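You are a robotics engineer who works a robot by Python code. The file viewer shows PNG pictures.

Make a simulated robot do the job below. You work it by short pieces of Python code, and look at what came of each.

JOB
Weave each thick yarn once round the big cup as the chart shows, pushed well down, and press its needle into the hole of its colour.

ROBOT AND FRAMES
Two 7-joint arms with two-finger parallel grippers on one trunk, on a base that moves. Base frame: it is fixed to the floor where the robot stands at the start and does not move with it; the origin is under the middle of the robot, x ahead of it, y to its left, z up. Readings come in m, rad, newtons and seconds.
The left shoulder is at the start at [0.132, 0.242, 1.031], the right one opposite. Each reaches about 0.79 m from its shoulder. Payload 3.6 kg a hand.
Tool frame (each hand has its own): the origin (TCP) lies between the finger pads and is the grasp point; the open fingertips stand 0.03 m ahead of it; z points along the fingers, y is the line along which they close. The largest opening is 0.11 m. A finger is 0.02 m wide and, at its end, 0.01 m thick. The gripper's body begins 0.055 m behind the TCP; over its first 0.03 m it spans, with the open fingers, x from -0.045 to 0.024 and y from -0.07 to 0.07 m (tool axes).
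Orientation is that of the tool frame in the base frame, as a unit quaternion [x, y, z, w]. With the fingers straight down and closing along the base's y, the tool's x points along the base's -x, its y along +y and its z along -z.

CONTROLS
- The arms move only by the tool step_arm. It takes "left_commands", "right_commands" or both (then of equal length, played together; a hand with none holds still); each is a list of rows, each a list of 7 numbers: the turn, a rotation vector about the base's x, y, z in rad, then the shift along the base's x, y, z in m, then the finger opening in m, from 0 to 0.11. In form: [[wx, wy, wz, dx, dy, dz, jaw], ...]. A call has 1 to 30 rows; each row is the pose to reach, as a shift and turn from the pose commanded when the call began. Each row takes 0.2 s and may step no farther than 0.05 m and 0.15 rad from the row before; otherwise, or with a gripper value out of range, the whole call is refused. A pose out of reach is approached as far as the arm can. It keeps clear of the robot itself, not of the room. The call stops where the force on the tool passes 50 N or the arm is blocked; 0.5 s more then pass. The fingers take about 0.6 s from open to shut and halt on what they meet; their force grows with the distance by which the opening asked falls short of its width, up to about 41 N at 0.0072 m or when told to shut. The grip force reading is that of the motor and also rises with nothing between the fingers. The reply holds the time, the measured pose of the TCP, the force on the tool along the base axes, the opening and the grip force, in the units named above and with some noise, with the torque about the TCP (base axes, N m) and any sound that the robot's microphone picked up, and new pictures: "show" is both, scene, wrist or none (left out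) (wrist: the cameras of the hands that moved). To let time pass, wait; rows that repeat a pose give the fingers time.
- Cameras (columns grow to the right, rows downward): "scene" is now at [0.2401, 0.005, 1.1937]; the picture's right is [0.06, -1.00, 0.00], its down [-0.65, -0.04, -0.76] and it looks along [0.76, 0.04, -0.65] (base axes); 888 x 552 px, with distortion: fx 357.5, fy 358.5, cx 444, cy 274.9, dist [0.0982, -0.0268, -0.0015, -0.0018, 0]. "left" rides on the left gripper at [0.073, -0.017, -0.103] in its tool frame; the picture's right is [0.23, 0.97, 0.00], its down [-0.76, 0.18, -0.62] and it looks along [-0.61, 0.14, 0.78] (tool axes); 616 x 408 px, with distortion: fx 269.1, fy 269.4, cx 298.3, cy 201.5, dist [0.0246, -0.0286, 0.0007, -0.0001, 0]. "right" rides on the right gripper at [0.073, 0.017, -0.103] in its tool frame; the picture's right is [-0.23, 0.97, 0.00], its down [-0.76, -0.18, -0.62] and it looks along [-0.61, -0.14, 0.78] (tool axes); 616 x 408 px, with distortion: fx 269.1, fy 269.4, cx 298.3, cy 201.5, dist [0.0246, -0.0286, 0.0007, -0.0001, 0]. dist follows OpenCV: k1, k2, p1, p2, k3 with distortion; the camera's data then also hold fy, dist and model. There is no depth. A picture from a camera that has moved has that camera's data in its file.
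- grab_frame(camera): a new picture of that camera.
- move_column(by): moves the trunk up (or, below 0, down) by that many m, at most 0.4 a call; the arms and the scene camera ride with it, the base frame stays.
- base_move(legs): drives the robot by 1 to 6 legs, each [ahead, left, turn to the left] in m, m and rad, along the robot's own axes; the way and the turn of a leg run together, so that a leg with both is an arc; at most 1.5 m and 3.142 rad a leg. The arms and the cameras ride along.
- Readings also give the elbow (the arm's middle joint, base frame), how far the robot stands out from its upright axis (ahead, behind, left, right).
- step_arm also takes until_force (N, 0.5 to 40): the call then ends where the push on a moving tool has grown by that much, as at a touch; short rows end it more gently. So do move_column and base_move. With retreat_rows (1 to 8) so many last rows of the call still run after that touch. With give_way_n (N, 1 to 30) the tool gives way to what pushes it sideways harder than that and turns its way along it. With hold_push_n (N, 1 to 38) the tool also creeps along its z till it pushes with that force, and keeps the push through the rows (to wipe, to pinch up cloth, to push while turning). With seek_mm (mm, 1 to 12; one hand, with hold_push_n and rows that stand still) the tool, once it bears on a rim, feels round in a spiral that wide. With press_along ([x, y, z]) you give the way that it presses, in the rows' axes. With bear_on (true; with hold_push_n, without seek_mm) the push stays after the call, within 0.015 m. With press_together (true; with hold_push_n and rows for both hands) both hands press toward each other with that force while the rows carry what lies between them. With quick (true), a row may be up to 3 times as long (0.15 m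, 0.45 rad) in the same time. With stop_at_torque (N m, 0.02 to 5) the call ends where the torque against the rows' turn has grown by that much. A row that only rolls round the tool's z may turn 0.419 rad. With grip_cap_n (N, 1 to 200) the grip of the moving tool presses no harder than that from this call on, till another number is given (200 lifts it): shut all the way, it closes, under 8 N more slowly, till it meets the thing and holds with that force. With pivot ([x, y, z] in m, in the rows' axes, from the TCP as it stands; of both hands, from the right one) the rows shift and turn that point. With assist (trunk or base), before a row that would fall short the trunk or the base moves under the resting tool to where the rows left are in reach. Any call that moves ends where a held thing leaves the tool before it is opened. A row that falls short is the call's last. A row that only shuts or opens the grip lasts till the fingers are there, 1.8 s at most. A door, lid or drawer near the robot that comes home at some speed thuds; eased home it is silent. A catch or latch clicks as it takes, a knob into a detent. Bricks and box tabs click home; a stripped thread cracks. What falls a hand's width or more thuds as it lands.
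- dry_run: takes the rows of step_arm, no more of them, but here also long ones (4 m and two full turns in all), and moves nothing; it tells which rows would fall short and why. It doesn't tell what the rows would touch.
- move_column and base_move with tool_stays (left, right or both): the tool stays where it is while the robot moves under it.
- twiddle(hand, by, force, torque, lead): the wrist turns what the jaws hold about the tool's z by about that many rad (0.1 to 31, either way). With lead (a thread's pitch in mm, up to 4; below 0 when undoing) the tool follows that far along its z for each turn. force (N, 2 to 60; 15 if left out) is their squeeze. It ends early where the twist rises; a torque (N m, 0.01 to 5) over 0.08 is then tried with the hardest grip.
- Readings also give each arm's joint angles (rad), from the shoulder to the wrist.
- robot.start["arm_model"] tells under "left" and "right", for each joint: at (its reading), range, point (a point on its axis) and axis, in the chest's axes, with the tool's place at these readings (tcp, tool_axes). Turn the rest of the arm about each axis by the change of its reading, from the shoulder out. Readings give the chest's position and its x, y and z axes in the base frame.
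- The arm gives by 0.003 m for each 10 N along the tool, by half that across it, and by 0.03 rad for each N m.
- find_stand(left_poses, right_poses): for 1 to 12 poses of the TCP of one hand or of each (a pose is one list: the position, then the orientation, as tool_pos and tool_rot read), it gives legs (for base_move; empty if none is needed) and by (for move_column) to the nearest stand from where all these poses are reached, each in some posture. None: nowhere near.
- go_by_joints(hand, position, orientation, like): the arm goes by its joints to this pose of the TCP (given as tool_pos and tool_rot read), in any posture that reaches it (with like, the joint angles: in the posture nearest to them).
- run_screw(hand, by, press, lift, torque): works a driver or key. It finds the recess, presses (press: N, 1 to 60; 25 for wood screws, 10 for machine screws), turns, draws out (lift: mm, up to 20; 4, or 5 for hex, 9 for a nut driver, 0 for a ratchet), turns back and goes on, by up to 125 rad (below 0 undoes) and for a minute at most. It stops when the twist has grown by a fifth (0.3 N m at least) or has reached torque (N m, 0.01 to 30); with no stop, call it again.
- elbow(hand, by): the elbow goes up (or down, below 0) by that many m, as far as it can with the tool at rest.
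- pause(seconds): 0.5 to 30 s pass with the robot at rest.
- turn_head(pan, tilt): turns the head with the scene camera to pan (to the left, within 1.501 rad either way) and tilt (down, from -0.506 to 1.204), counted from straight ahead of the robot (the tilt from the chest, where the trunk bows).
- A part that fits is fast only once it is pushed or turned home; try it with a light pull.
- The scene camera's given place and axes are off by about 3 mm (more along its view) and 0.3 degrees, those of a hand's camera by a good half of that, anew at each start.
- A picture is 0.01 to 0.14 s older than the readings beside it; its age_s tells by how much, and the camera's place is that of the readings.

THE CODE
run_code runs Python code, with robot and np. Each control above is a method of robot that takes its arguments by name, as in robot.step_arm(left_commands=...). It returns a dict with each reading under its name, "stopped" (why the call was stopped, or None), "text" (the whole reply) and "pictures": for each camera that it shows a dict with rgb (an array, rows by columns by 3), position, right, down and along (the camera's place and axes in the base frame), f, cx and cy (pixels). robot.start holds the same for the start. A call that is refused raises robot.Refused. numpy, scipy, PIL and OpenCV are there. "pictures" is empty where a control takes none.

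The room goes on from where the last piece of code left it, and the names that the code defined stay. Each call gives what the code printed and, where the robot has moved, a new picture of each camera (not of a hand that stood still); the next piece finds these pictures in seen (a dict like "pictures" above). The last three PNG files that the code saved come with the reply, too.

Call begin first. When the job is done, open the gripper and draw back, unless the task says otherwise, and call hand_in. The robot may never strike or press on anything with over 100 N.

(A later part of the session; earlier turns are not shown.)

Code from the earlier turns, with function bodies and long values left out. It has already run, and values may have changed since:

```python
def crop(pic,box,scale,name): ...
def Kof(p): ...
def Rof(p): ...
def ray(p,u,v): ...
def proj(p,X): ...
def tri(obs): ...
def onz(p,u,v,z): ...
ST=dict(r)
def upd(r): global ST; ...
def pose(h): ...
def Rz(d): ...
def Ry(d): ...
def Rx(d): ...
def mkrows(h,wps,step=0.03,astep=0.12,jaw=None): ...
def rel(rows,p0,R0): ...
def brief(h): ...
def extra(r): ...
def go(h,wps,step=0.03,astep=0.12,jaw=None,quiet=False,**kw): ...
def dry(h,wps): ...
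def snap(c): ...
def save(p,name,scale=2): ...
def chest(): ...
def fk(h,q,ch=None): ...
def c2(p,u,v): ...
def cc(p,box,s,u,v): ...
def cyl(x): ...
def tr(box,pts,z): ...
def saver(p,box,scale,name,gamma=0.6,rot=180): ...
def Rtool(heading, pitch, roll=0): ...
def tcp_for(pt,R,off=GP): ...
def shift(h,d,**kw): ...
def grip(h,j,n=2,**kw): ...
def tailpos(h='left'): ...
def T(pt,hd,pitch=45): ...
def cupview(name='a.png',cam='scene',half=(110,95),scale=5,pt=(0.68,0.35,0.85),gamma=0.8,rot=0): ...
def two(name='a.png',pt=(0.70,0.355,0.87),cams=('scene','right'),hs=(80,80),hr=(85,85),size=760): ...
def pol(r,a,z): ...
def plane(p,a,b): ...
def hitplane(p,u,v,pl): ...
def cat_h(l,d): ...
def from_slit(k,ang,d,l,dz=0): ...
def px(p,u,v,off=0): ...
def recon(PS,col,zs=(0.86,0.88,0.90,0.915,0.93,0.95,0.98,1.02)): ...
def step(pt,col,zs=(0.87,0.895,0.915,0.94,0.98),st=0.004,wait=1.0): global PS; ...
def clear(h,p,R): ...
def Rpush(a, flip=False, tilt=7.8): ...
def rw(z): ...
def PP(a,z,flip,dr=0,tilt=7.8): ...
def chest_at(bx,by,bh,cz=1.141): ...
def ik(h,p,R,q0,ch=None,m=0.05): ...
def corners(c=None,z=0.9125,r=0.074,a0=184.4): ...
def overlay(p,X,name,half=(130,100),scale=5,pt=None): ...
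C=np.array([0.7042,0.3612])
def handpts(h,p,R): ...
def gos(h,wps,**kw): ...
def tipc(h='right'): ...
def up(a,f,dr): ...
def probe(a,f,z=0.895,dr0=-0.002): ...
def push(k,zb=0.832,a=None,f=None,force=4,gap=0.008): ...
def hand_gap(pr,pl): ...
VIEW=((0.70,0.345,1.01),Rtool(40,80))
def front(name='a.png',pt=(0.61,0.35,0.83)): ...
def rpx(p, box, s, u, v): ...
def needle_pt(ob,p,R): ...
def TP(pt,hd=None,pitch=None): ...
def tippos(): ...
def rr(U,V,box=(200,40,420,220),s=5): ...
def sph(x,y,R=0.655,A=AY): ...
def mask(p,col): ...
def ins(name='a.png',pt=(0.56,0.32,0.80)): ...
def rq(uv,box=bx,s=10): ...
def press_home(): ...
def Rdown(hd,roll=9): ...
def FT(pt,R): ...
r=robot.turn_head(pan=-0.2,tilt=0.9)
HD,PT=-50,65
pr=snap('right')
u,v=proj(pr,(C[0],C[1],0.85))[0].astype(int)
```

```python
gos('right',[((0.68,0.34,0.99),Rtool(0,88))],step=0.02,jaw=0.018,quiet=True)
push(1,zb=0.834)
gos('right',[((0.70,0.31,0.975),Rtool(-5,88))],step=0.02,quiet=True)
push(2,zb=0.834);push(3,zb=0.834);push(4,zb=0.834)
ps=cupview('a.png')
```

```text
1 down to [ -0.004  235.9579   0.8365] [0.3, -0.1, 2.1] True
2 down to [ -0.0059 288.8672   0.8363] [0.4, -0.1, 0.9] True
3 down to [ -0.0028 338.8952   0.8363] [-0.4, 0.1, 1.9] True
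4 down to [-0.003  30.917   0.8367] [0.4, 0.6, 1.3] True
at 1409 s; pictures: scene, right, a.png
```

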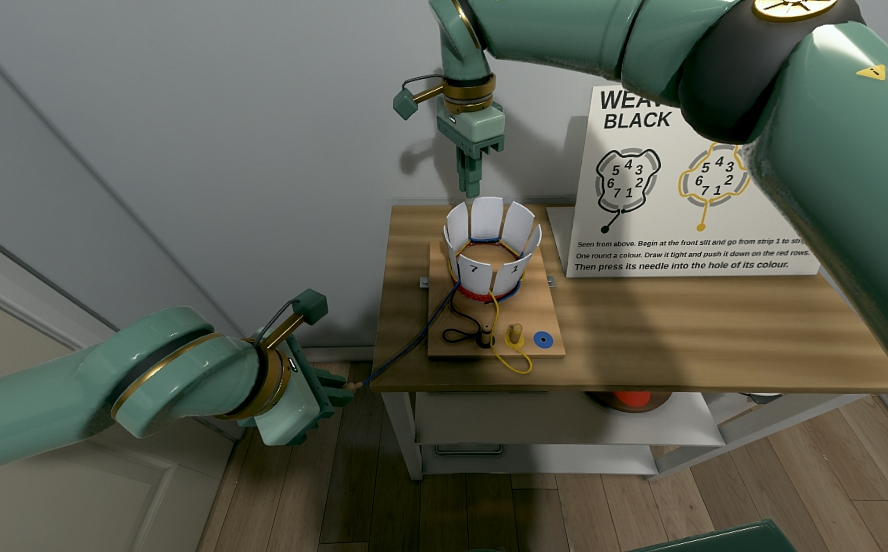

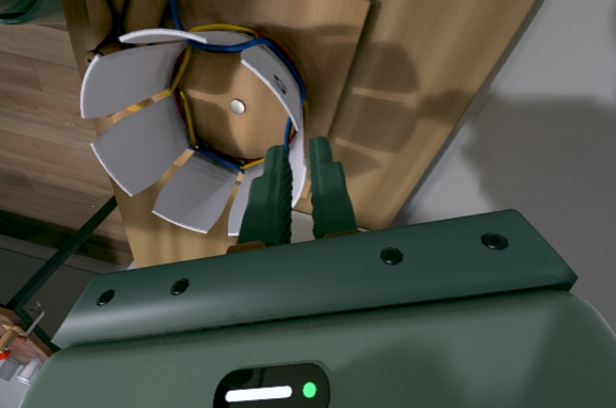

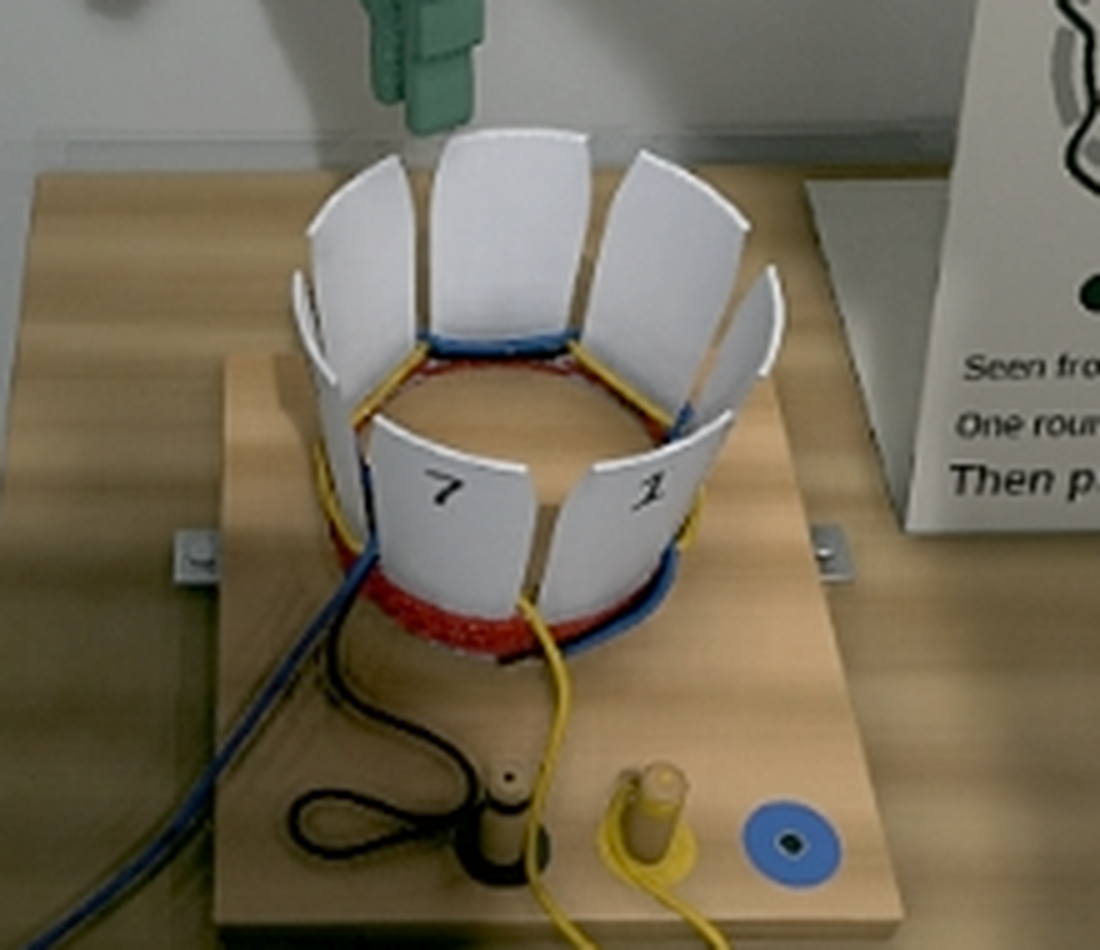

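```python
gos('right',[((0.73,0.41,0.985),Rtool(55,90))],step=0.02,quiet=True)
push(5,zb=0.834);push(6,zb=0.834)
gos('right',[((0.68,0.38,1.0),Rtool(42,85)),VIEW],step=0.02,quiet=True)
grip('right',0.11,3)
w=[T((0.45,0.555,0.825),-55,72),T((0.39,0.595,0.81),-55,72)];print(dry('left',w))
HD,PT=-55,72
gos('left',w[:1],step=0.004,quiet=True)
gos('left',w[1:],step=0.003,until_force=3.5)
upd(robot.pause(seconds=1));print(tailpos(),ST['left_mean force'])
pr=snap('right');u,v=proj(pr,(C[0],C[1],0.85))[0].astype(int);crop(pr,(u-130,v-110,u+130,v+110),4,'b.png')
ps=cupview('a.png')
```

```text
5 down to [-0.0017 81.1951  0.8353] [-1.5, -0.4, 3.6] True
6 down to [ -0.0035 132.4286   0.8376] [0.9, -0.3, -0.1] True
[] right: p=[0.7019 0.3441 1.0096] q=[ 0.937  0.338  0.082 -0.033] F=[-0.5, -0.1, -0.3] M=[-0.01, -0.04, -0.02] open=0.1099 gf=0.1 J=[1.937, 0.733, -1.653, 1.766, -2.051, 1.721, 0.072] stop=None
every row is in reach
["stopped in row 18 (left hand): the force on the tool changed by as much as was asked; the commanded pose now lies on the row's line, as far along as the tool got"]
left: p=[0.4197 0.5676 0.8328] q=[ 0.878 -0.453  0.138  0.073] F=[2.4, -2.2, 1.0] M=[-0.06, -0.1, -0.02] open=0.0127 gf=41.0 J=[1.1, 0.82, -1.459, 2.435, -2.737, 1.627, -0.127] stop=stopped in row 18 (left hand): the force on the tool changed by as much as was asked; the commanded pose now lies on the row's line, as far along as the tool got
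[0.4111 0.5795 0.8153] [2.47, -1.84, 0.27]
at 1448 s; pictures: scene, right, left, b.png, a.png
```

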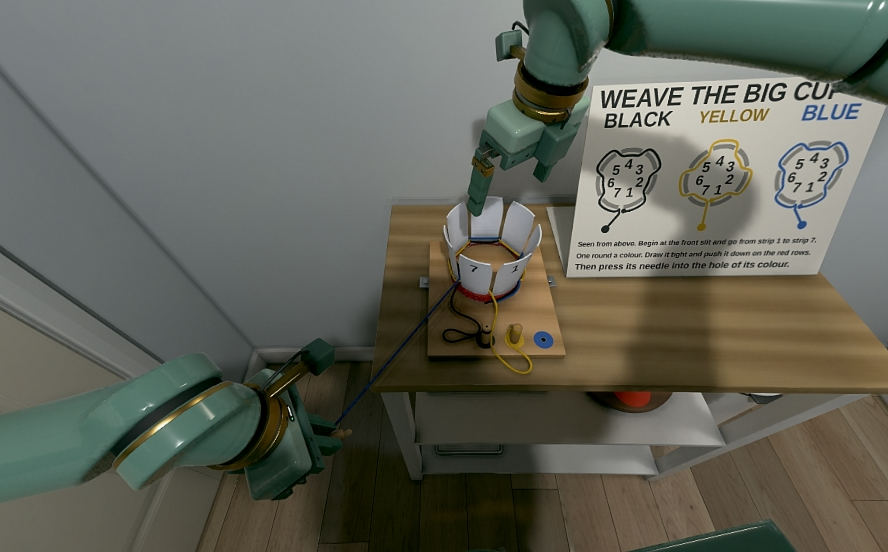

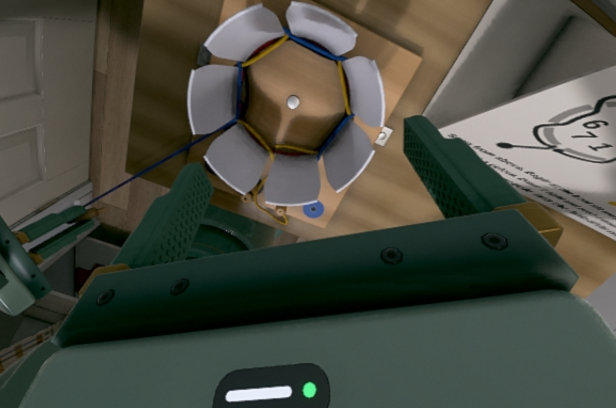

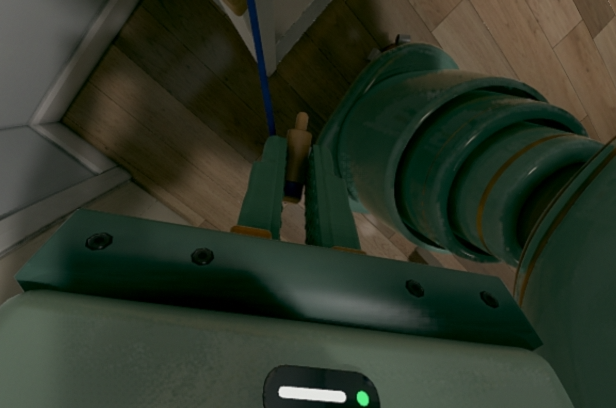

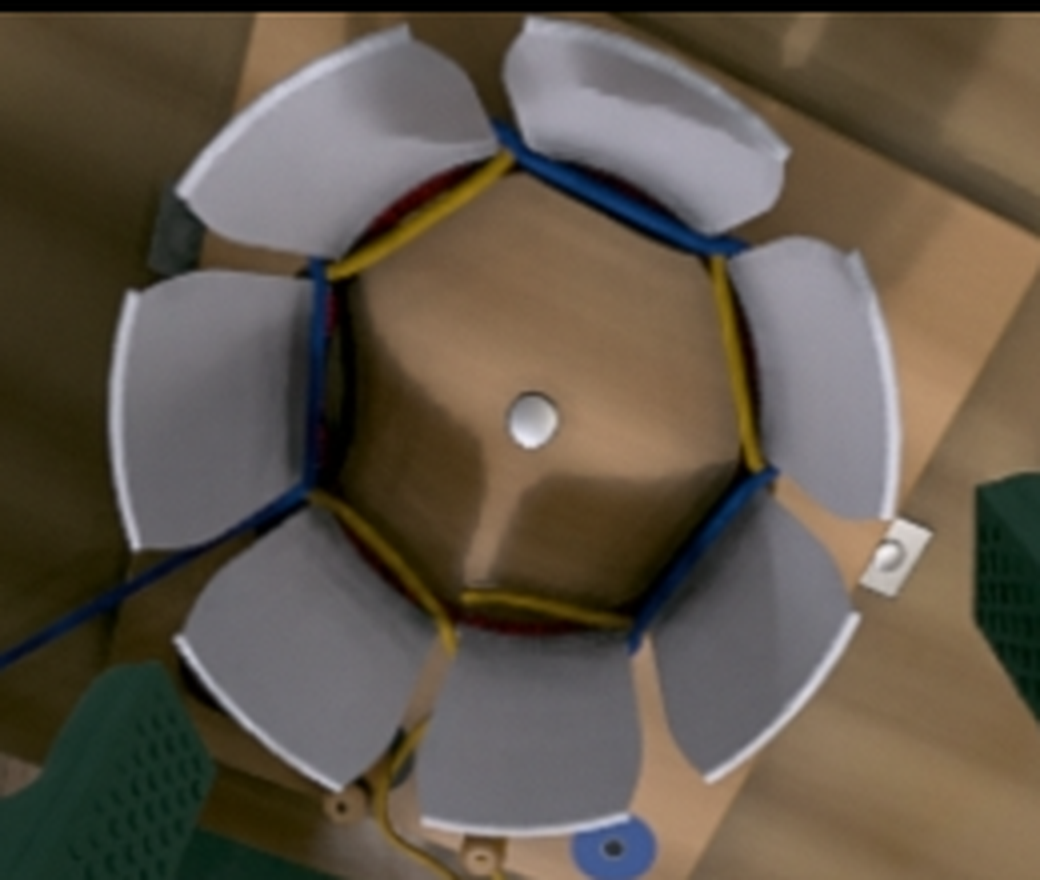

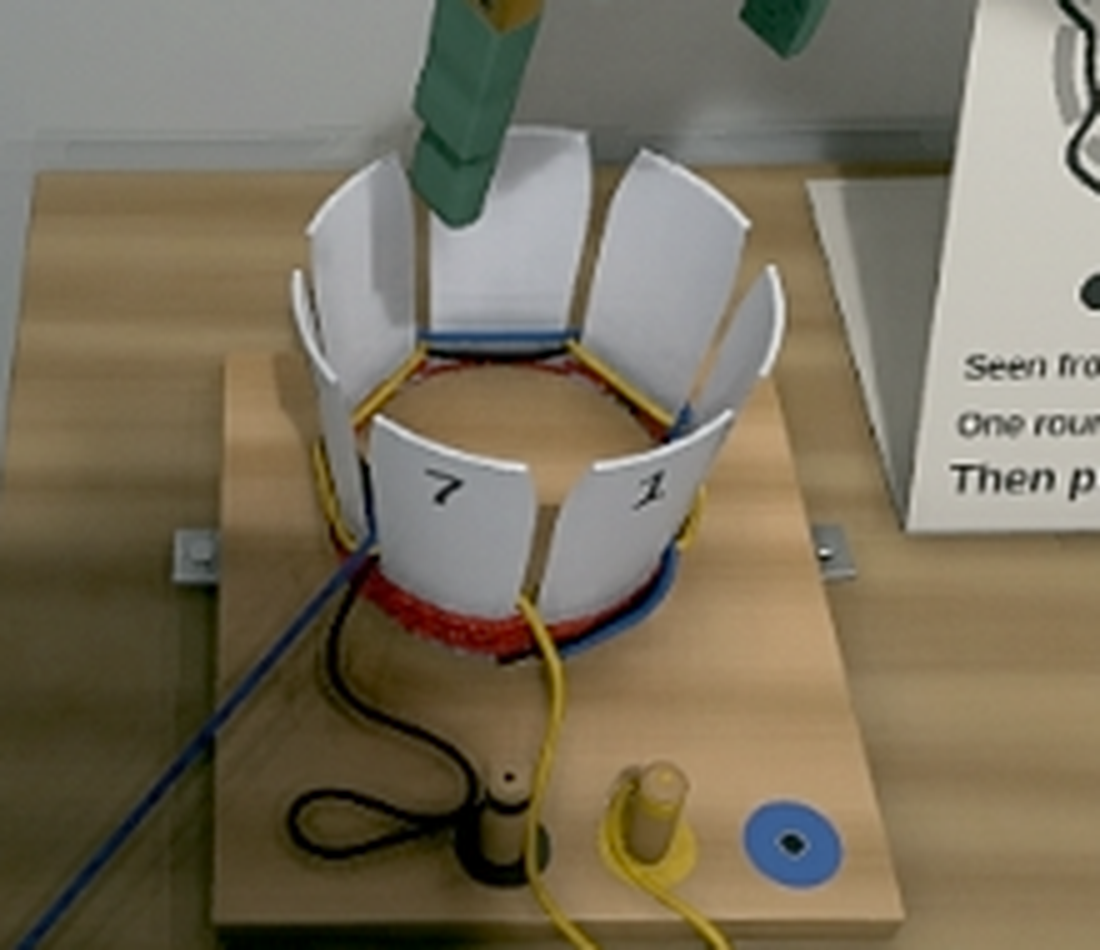

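```python
gos('left',[T((0.43,0.58,0.83),-50,68)],step=0.004,quiet=True);HD,PT=-50,68
V2=((0.575,0.37,0.95),Rtool(60,80))
print(hand_gap(V2,pose('left')))
gos('right',[((0.64,0.36,1.0),Rtool(50,80)),V2],step=0.015)
pr=snap('right');u,v=proj(pr,(0.60,0.38,0.80))[0].astype(int);print(u,v);bq=(u-110,v-100,u+110,v+90);saver(pr,bq,5,'b.png',gamma=0.6,rot=0);print(bq)
ps=cupview('a.png',pt=(0.61,0.37,0.81),half=(70,60),scale=8)
```

```text
0.12108072999907746
right: p=[0.5753 0.3686 0.9488] q=[ 0.862  0.499  0.075 -0.042] F=[-0.1, -0.1, -0.3] M=[0.04, -0.01, 0.0] open=0.1099 gf=0.1 J=[1.822, 0.738, -1.679, 2.199, -2.164, 1.621, 0.199] stop=None
316 92
(np.int64(206), np.int64(-8), np.int64(426), np.int64(182))
at 1452 s; pictures: scene, right, left, b.png, a.png
```

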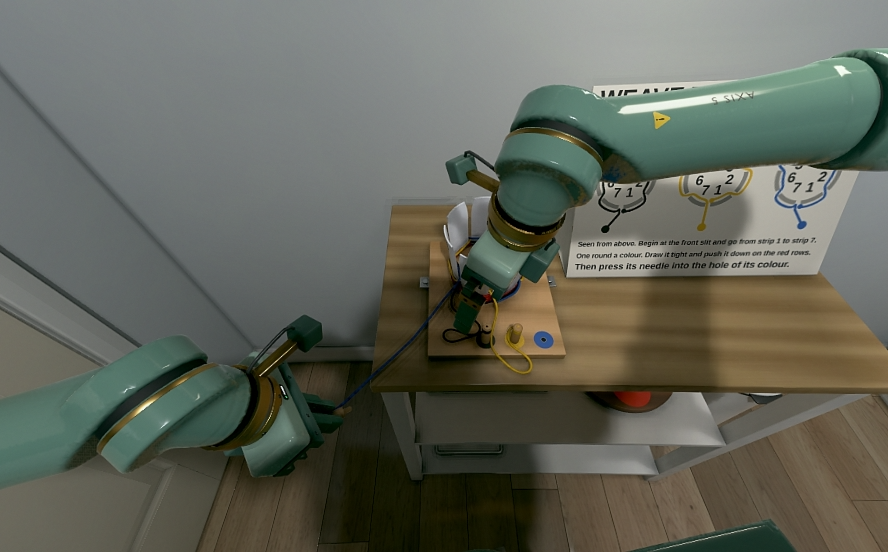

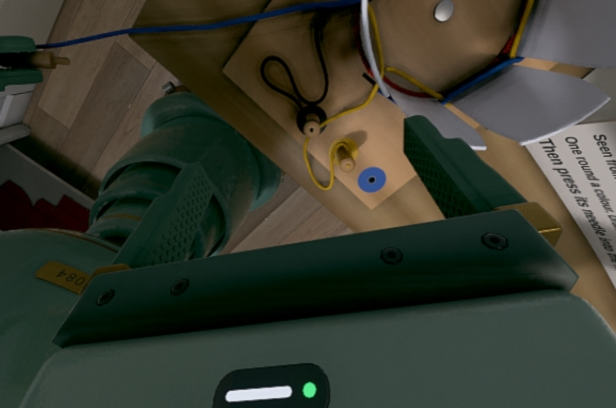

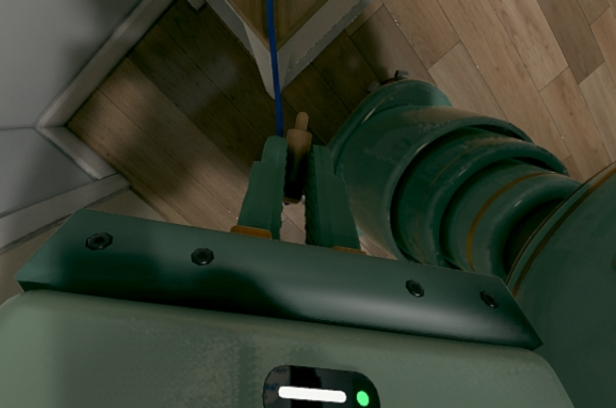

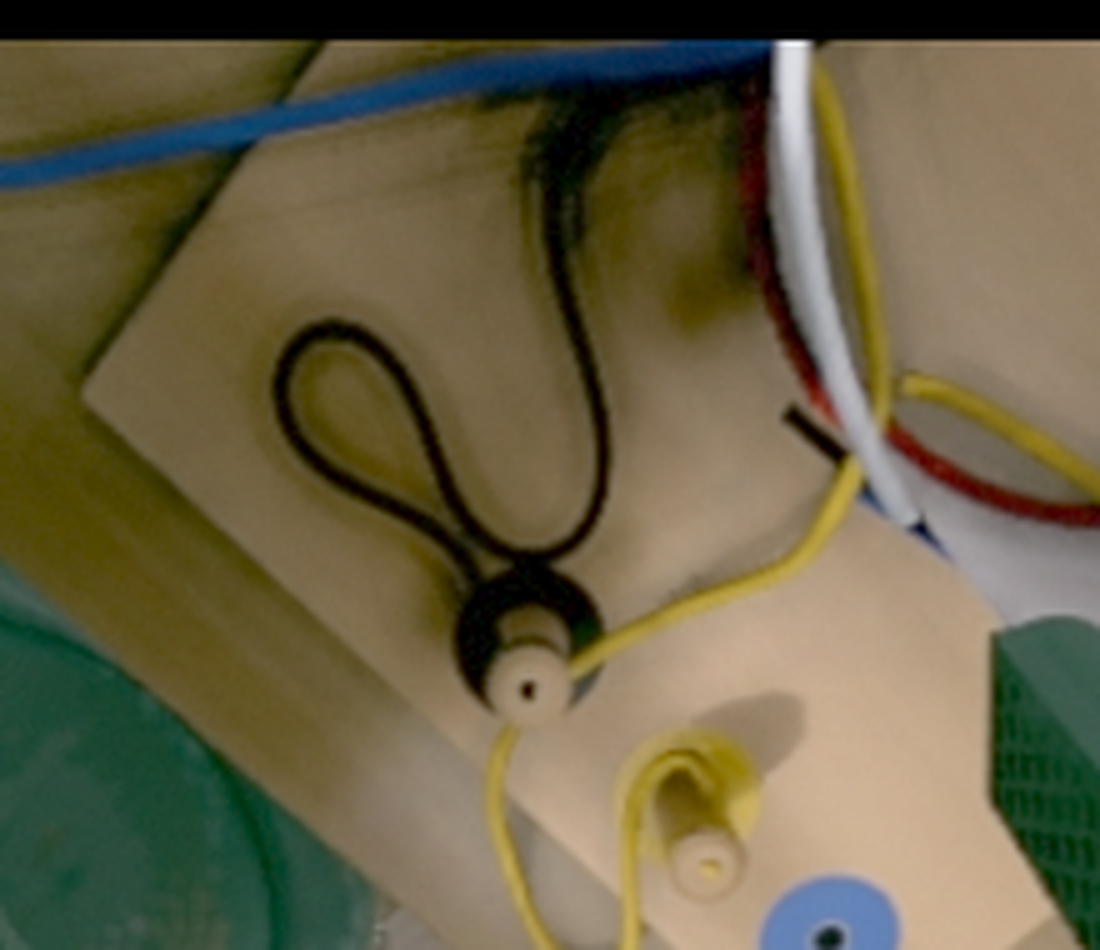

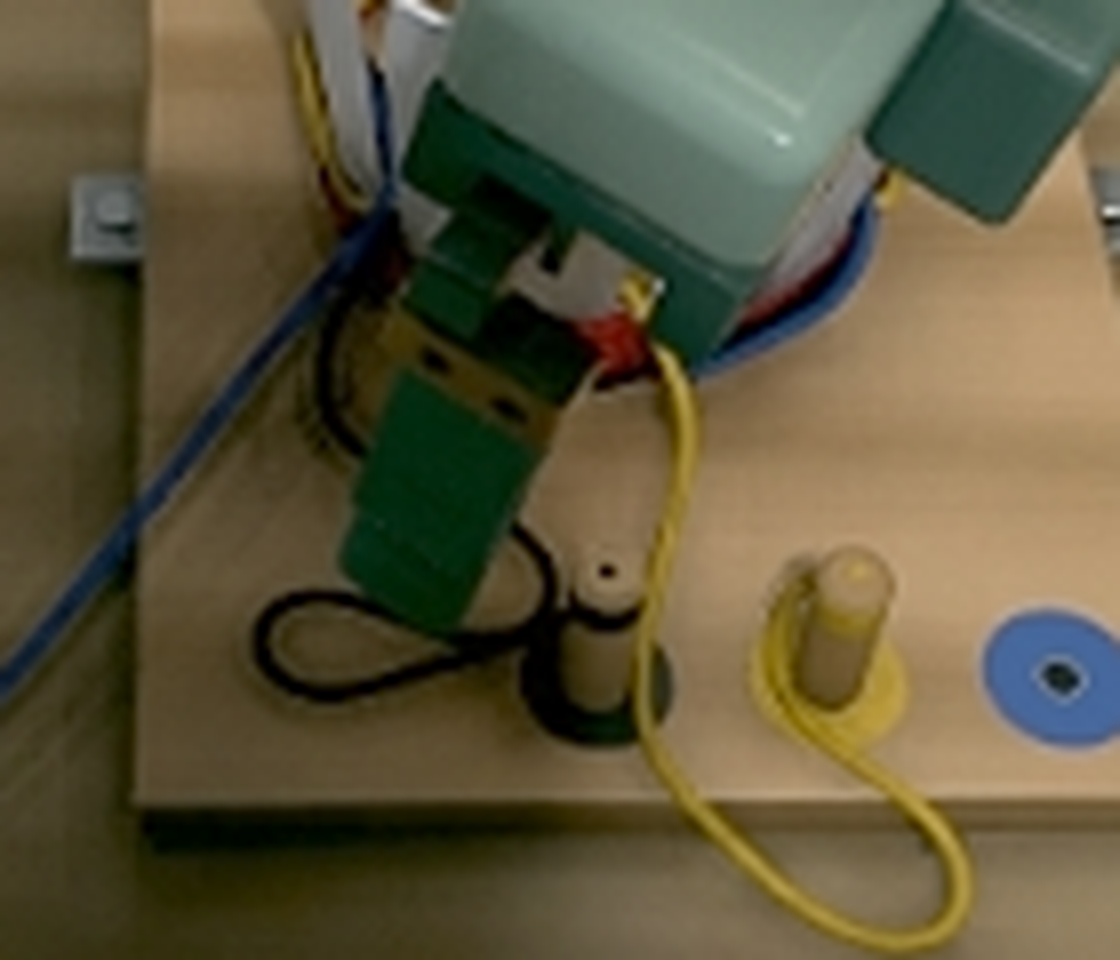

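```python
def bp(U,V,z=0.7958,p=pr,b=bq,s=5): return onz(p,b[0]+U/s-0.5,b[1]+V/s-0.5,z)
P=[(555,200),(562,280),(590,370),(604,450),(588,520),(535,560),(475,535),(440,480),(415,405),(375,345),(335,327),(290,355),(280,400),(310,455),(380,500),(440,535),(475,580)]
Q=np.array([bp(*q) for q in P]);s=np.r_[0,np.cumsum(np.linalg.norm(np.diff(Q,axis=0),axis=1))]
for q,a,b in zip(P,Q,s): print(q,a[:2],np.round(cyl(a)[:2],3),round(b,3))
print('hole',bp(528,640,0.794),'top',bp(527,690,0.835))
# triangulate the airborne part with the scene camera
sp=ps
def sq(U,V): return (sp['box'][0]+U/8-0.5,sp['box'][1]+V/8-0.5)
for U,V in [(345,290),(325,340),(322,390),(340,435),(360,455)]:
    print((U,V),[(z,np.round(((proj(pr,onz(sp,*sq(U,V),z))[0]+0.5-bq[:2])*5)).tolist(),np.round(cyl(onz(sp,*sq(U,V),z))[:2],3).tolist()) for z in (0.796,0.81,0.825)])
```

```text
(555, 200) [0.6309 0.4149] [  0.091 143.738] 0.0
(562, 280) [0.6242 0.4054] [  0.091 151.103] 0.012
(590, 370) [0.6188 0.3916] [  0.091 160.395] 0.026
(604, 450) [0.6123 0.3801] [  0.094 168.396] 0.04
(588, 520) [0.6025 0.373 ] [  0.102 173.385] 0.052
(535, 560) [0.5907 0.3744] [  0.114 173.387] 0.064
(475, 535) [0.5854 0.3853] [  0.121 168.558] 0.076
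(440, 480) [0.5871 0.3966] [  0.122 163.199] 0.087
(415, 405) [0.5923 0.4086] [  0.122 157.046] 0.1
(375, 345) [0.5937 0.4202] [  0.125 151.895] 0.112
(335, 327) [0.5905 0.427 ] [  0.131 149.955] 0.12
(290, 355) [0.5815 0.4294] [  0.14  150.946] 0.129
(280, 400) [0.575  0.4256] [  0.144 153.489] 0.136
(310, 455) [0.5725 0.4157] [  0.143 157.518] 0.147
(380, 500) [0.5765 0.4016] [  0.134 162.431] 0.161
(440, 535) [0.5805 0.3897] [  0.127 167.028] 0.174
(475, 580) [0.5799 0.3794] [  0.126 171.687] 0.184
hole [0.5797 0.364  0.794 ] top [0.5798 0.3646 0.835 ]
(345, 290) [(0.796, [720.0, 20.0], [0.066, 125.147]), (0.81, [679.0, 60.0], [0.073, 131.741]), (0.825, [631.0, 106.0], [0.08, 137.593])]
(325, 340) [(0.796, [639.0, 69.0], [0.078, 131.604]), (0.81, [598.0, 109.0], [0.084, 136.669]), (0.825, [550.0, 156.0], [0.092, 141.247])]
(322, 390) [(0.796, [579.0, 133.0], [0.087, 137.889]), (0.81, [538.0, 173.0], [0.094, 141.847]), (0.825, [489.0, 221.0], [0.102, 145.461])]
(340, 435) [(0.796, [546.0, 209.0], [0.093, 144.386]), (0.81, [505.0, 249.0], [0.1, 147.47]), (0.825, [458.0, 297.0], [0.108, 150.293])]
(360, 455) [(0.796, [542.0, 252.0], [0.094, 148.174]), (0.81, [502.0, 293.0], [0.102, 150.829]), (0.825, [455.0, 340.0], [0.11, 153.256])]
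at 1452 s; pictures: none, as the robot has not moved
```

```python
def LC(pt,hd,pitch):
    # pose that puts the lower corner of the fingertips at pt
    R=Rtool(hd,pitch);return (np.array(pt,float)-R.apply([-0.007,0,0.028]),R)
PK=np.array([0.5845,0.429,0.7965])
def plan(hd=-5,pt=65):
    return [LC(PK+[-0.01,0,0.10],hd,pt),LC(PK+[0,0,0.02],hd,pt),LC(PK,hd,pt),LC((0.59,0.42,0.86),hd,pt),LC((0.603,0.37,0.875),hd,pt),LC((0.597,0.29,0.868),hd,pt),LC((0.545,0.29,0.865),hd,75),LC((0.528,0.30,0.805),hd,80)]
w=plan();print(dry('right',w)[:300])
print([float(round(clear('right',*x)['cup'],3)) for x in w],[float(round(hand_gap(x,pose('left')),3)) for x in w])
```

```text
every row is in reach
[0.043, 0.035, 0.024, 0.026, -0.003, 0.028, 0.072, 0.05] [0.027, 0.048, 0.042, 0.047, 0.092, 0.166, 0.161, 0.162]
at 1452 s; pictures: scene
```

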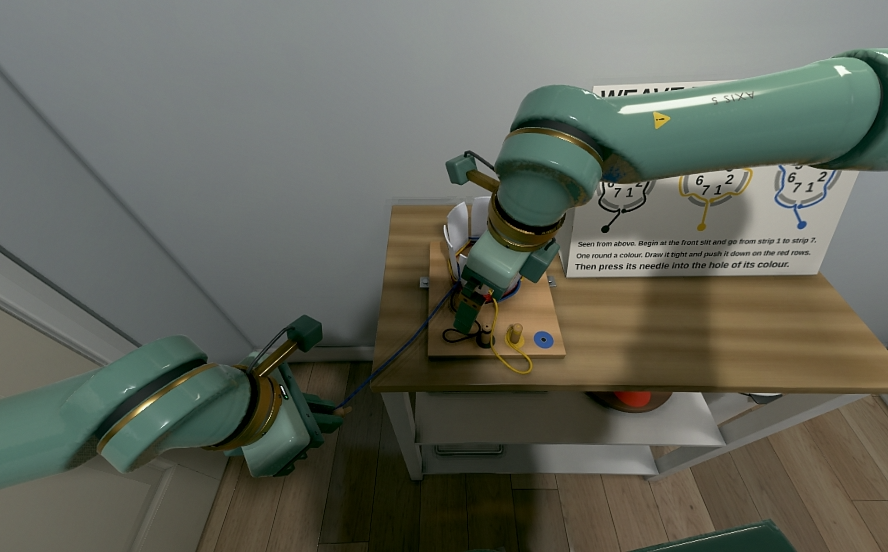

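```python
gos('left',[T((0.46,0.61,0.835),-50,68),T((0.495,0.64,0.835),-50,68)],step=0.005,quiet=True)
w=plan();print([float(round(hand_gap(x,pose('left')),3)) for x in w])
gos('right',[w[0]],step=0.012,astep=0.08,jaw=0.014,quiet=True)
gos('right',[LC(PK+[0,0,0.014],-5,65)],step=0.008,margin=0.003)
pr=snap('right');bq=(230,70,380,210);saver(pr,bq,7,'b.png',gamma=0.6,rot=0)
print((proj(pr,PK)[0]+0.5-bq[:2])*7)
```

```text
[0.084, 0.091, 0.095, 0.093, 0.139, 0.22, 0.217, 0.204]
right: p=[0.5788 0.4292 0.8406] q=[ 0.975 -0.042  0.216  0.009] F=[0.1, -0.6, 0.6] M=[0.0, -0.02, 0.02] open=0.0136 gf=0.0 J=[1.74, 0.284, -2.012, 2.025, -2.69, 1.719, 1.703] stop=None
[511.0666 669.3781]
at 1463 s; pictures: scene, right, left, b.png
```

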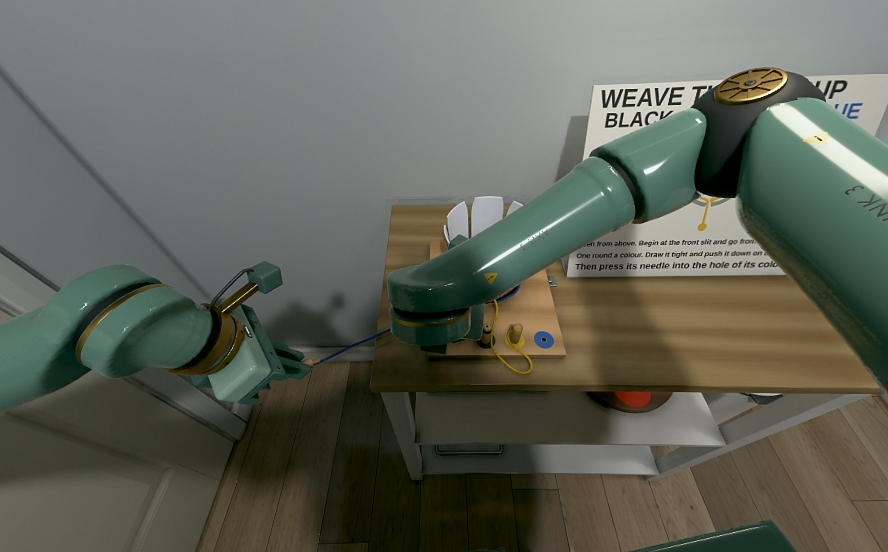

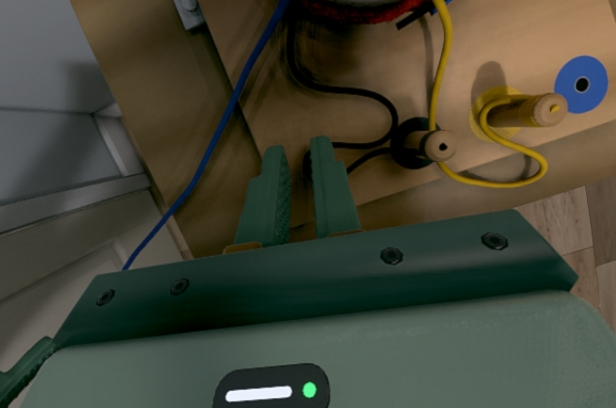

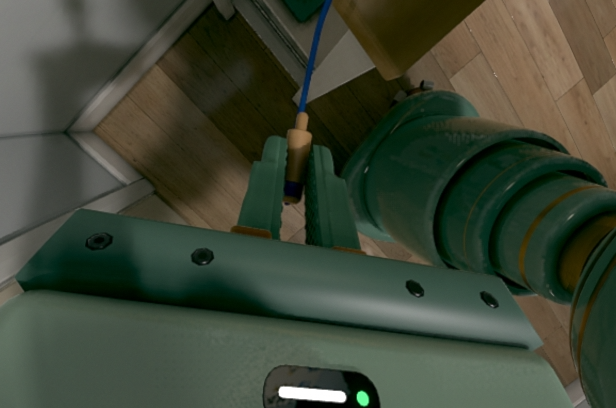

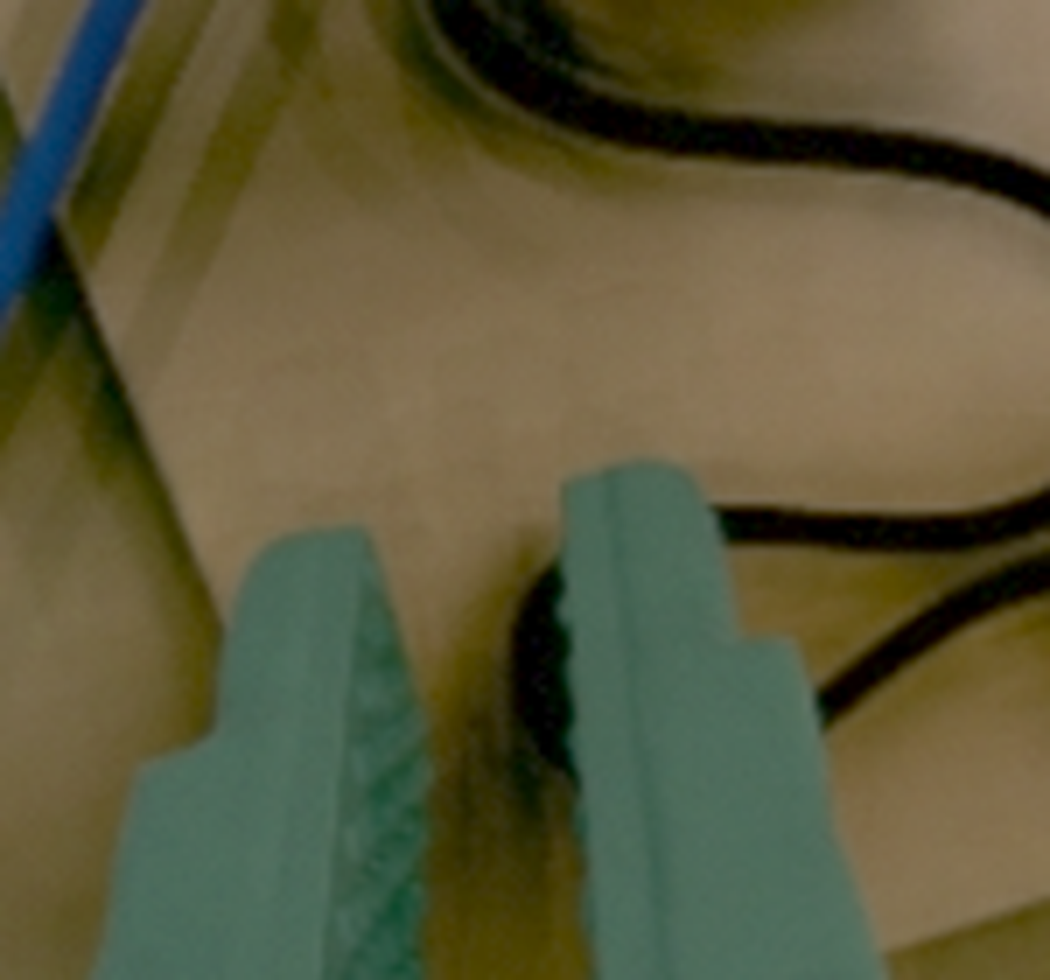

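```python
PK=onz(pr,bq[0]+532/7-0.5,bq[1]+660/7-0.5,0.7958);print(PK)
go('right',[LC(PK+[0,0,0.008],-5,65)],step=0.003,quiet=True)
go('right',[LC(PK+[0,0,-0.004],-5,65)],step=0.002,until_force=2)
p0,R0=pose('right');print(p0+R0.apply([-0.007,0,0.028]))
pr=snap('right');saver(pr,bq,7,'b.png',gamma=0.6,rot=0)
```

```text
[0.5847 0.427  0.7958]
["stopped in row 4 (right hand): the force on the tool changed by as much as was asked; the commanded pose now lies on the row's line, as far along as the tool got"]
right: p=[0.5798 0.4283 0.8266] q=[ 0.975 -0.042  0.216  0.009] F=[-0.3, -0.4, 0.5] M=[-0.01, -0.01, 0.0] open=0.0136 gf=0.1 J=[1.724, 0.276, -2.039, 2.005, -2.698, 1.689, 1.723] stop=stopped in row 4 (right hand): the force on the tool changed by as much as was asked; the commanded pose now lies on the row's line, as far along as the tool got
[0.5853 0.4278 0.7983]
at 1465 s; pictures: scene, right, b.png
```

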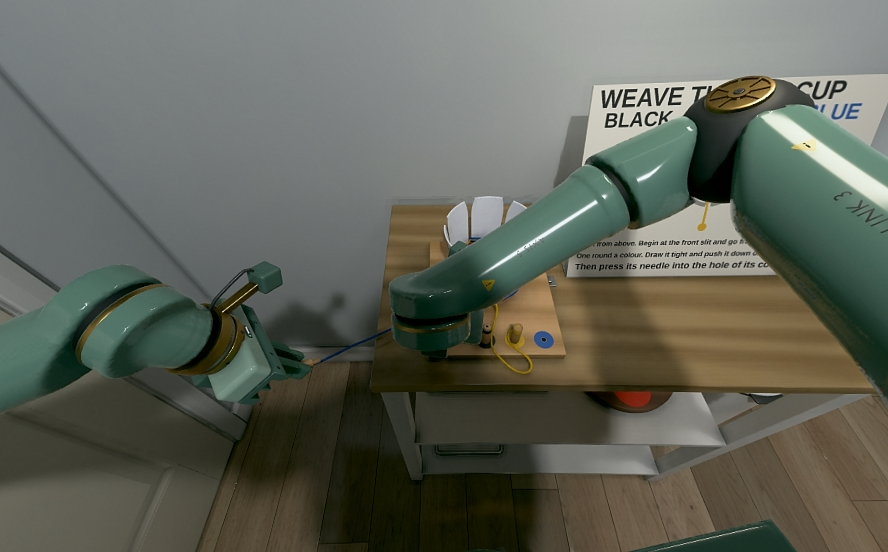

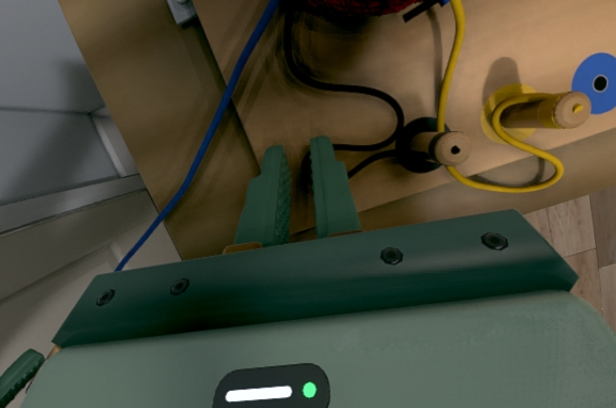

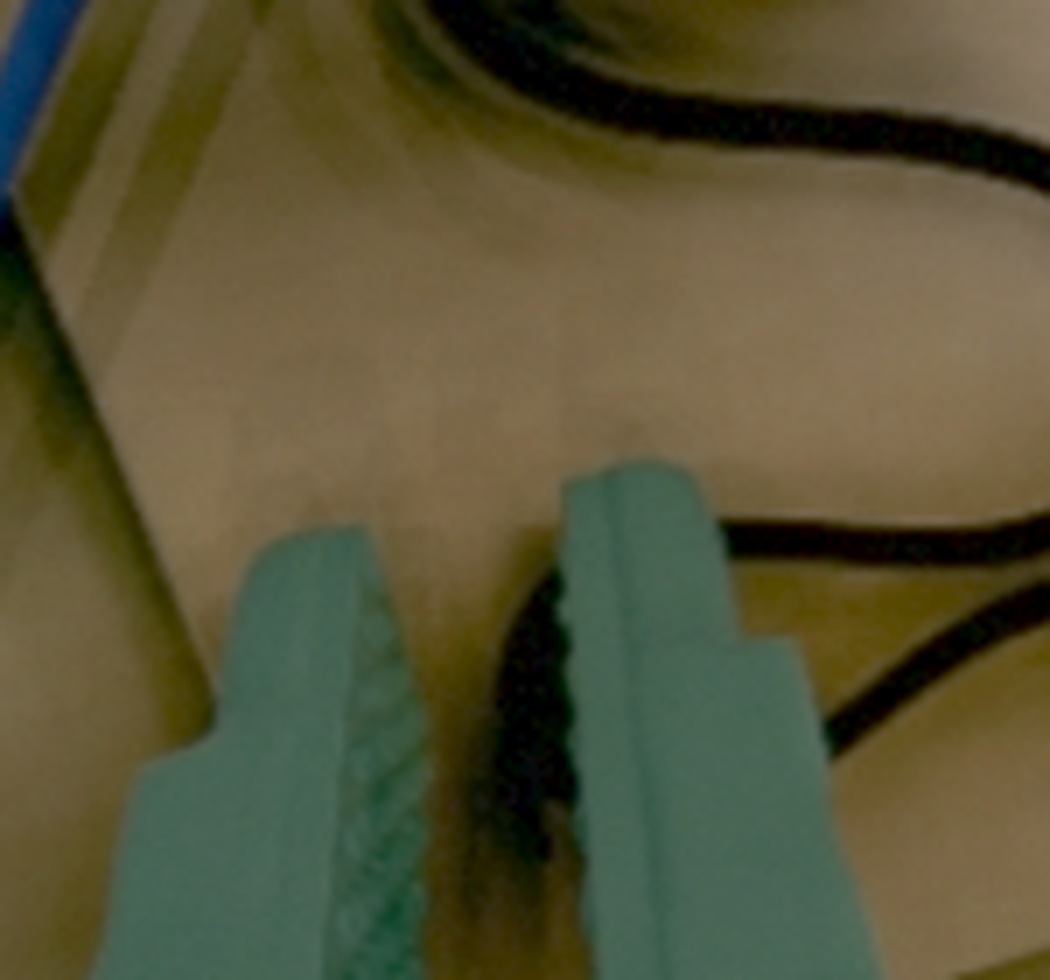

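```python
shift('right',(0,0,-0.0015),step=0.001,quiet=True);upd(robot.pause(seconds=0.5));print(ST['right_mean force'],pose('right')[0],ST['right_tool_pos'])
if ST['right_mean force'][2]>2: shift('right',(0,0,0.0006),step=0.001,quiet=True)
grip('right',0,6,grip_cap_n=10)
shift('right',(0,0,0.02),step=0.003)
pr=snap('right');saver(pr,bq,7,'b.png',gamma=0.6,rot=0)
```

```text
[0.82, 1.53, 1.86] [0.5797 0.4285 0.8275] [0.5797, 0.4285, 0.8275]
[] right: p=[0.5785 0.4275 0.8283] q=[ 0.975 -0.043  0.22   0.01 ] F=[-0.3, -0.6, 4.5] M=[-0.02, 0.0, 0.01] open=0.0025 gf=12.3 J=[1.726, 0.274, -2.044, 2.009, -2.709, 1.7, 1.731] stop=None
right: p=[0.5793 0.4268 0.8462] q=[ 0.975 -0.042  0.22   0.009] F=[0.9, 0.6, -0.4] M=[-0.04, -0.01, -0.02] open=0.0025 gf=12.3 J=[1.765, 0.286, -2.018, 2.039, -2.676, 1.721, 1.71] stop=None
at 1471 s; pictures: scene, right, b.png
```

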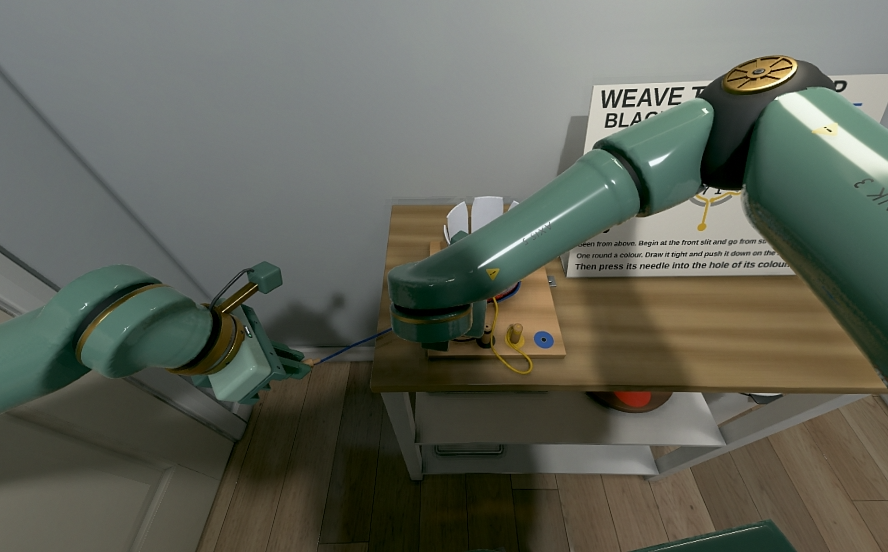

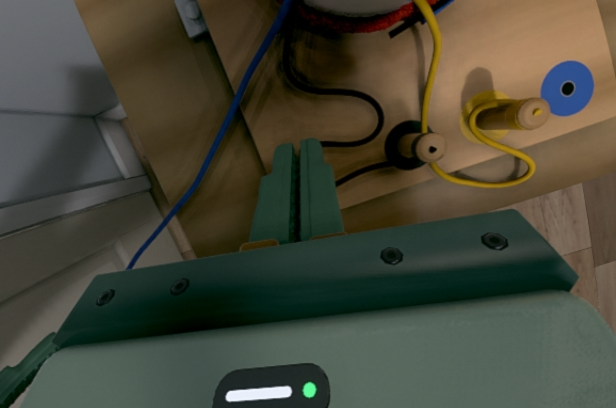

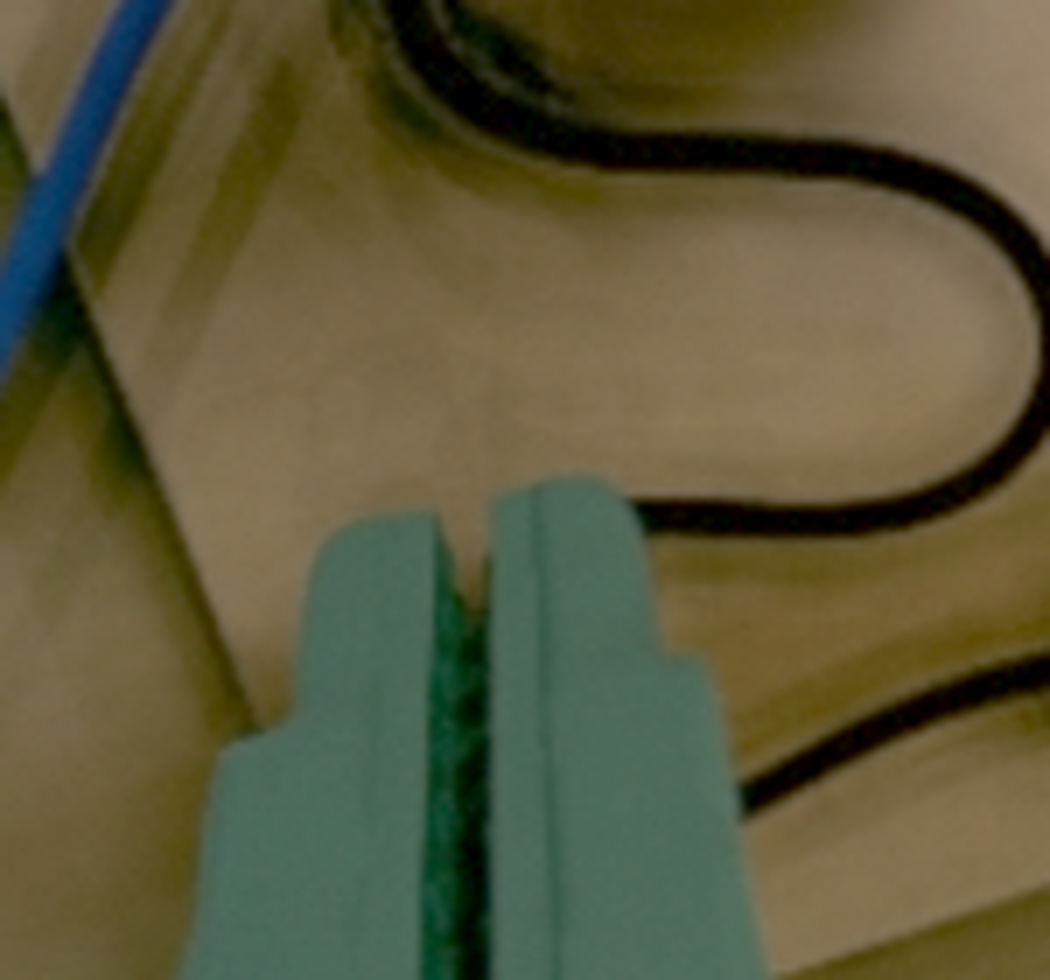

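```python
gos('right',[LC((0.588,0.42,0.865),-5,65),LC((0.592,0.37,0.88),0,65),LC((0.597,0.33,0.875),5,65),LC((0.60,0.29,0.868),10,65)],step=0.004,until_force=2.5,margin=0.004)
pr=snap('right');save(pr,'b.png',2);ps=cupview('a.png',pt=(0.61,0.35,0.81),half=(70,60),scale=8)
```

```text
right: p=[0.5937 0.2909 0.8972] q=[ 0.974  0.08   0.212 -0.019] F=[1.0, -0.4, -0.6] M=[-0.02, 0.0, -0.02] open=0.0025 gf=12.4 J=[1.965, 0.878, -2.117, 2.417, -2.665, 1.511, 1.339] stop=None
at 1487 s; pictures: scene, right, b.png, a.png
```

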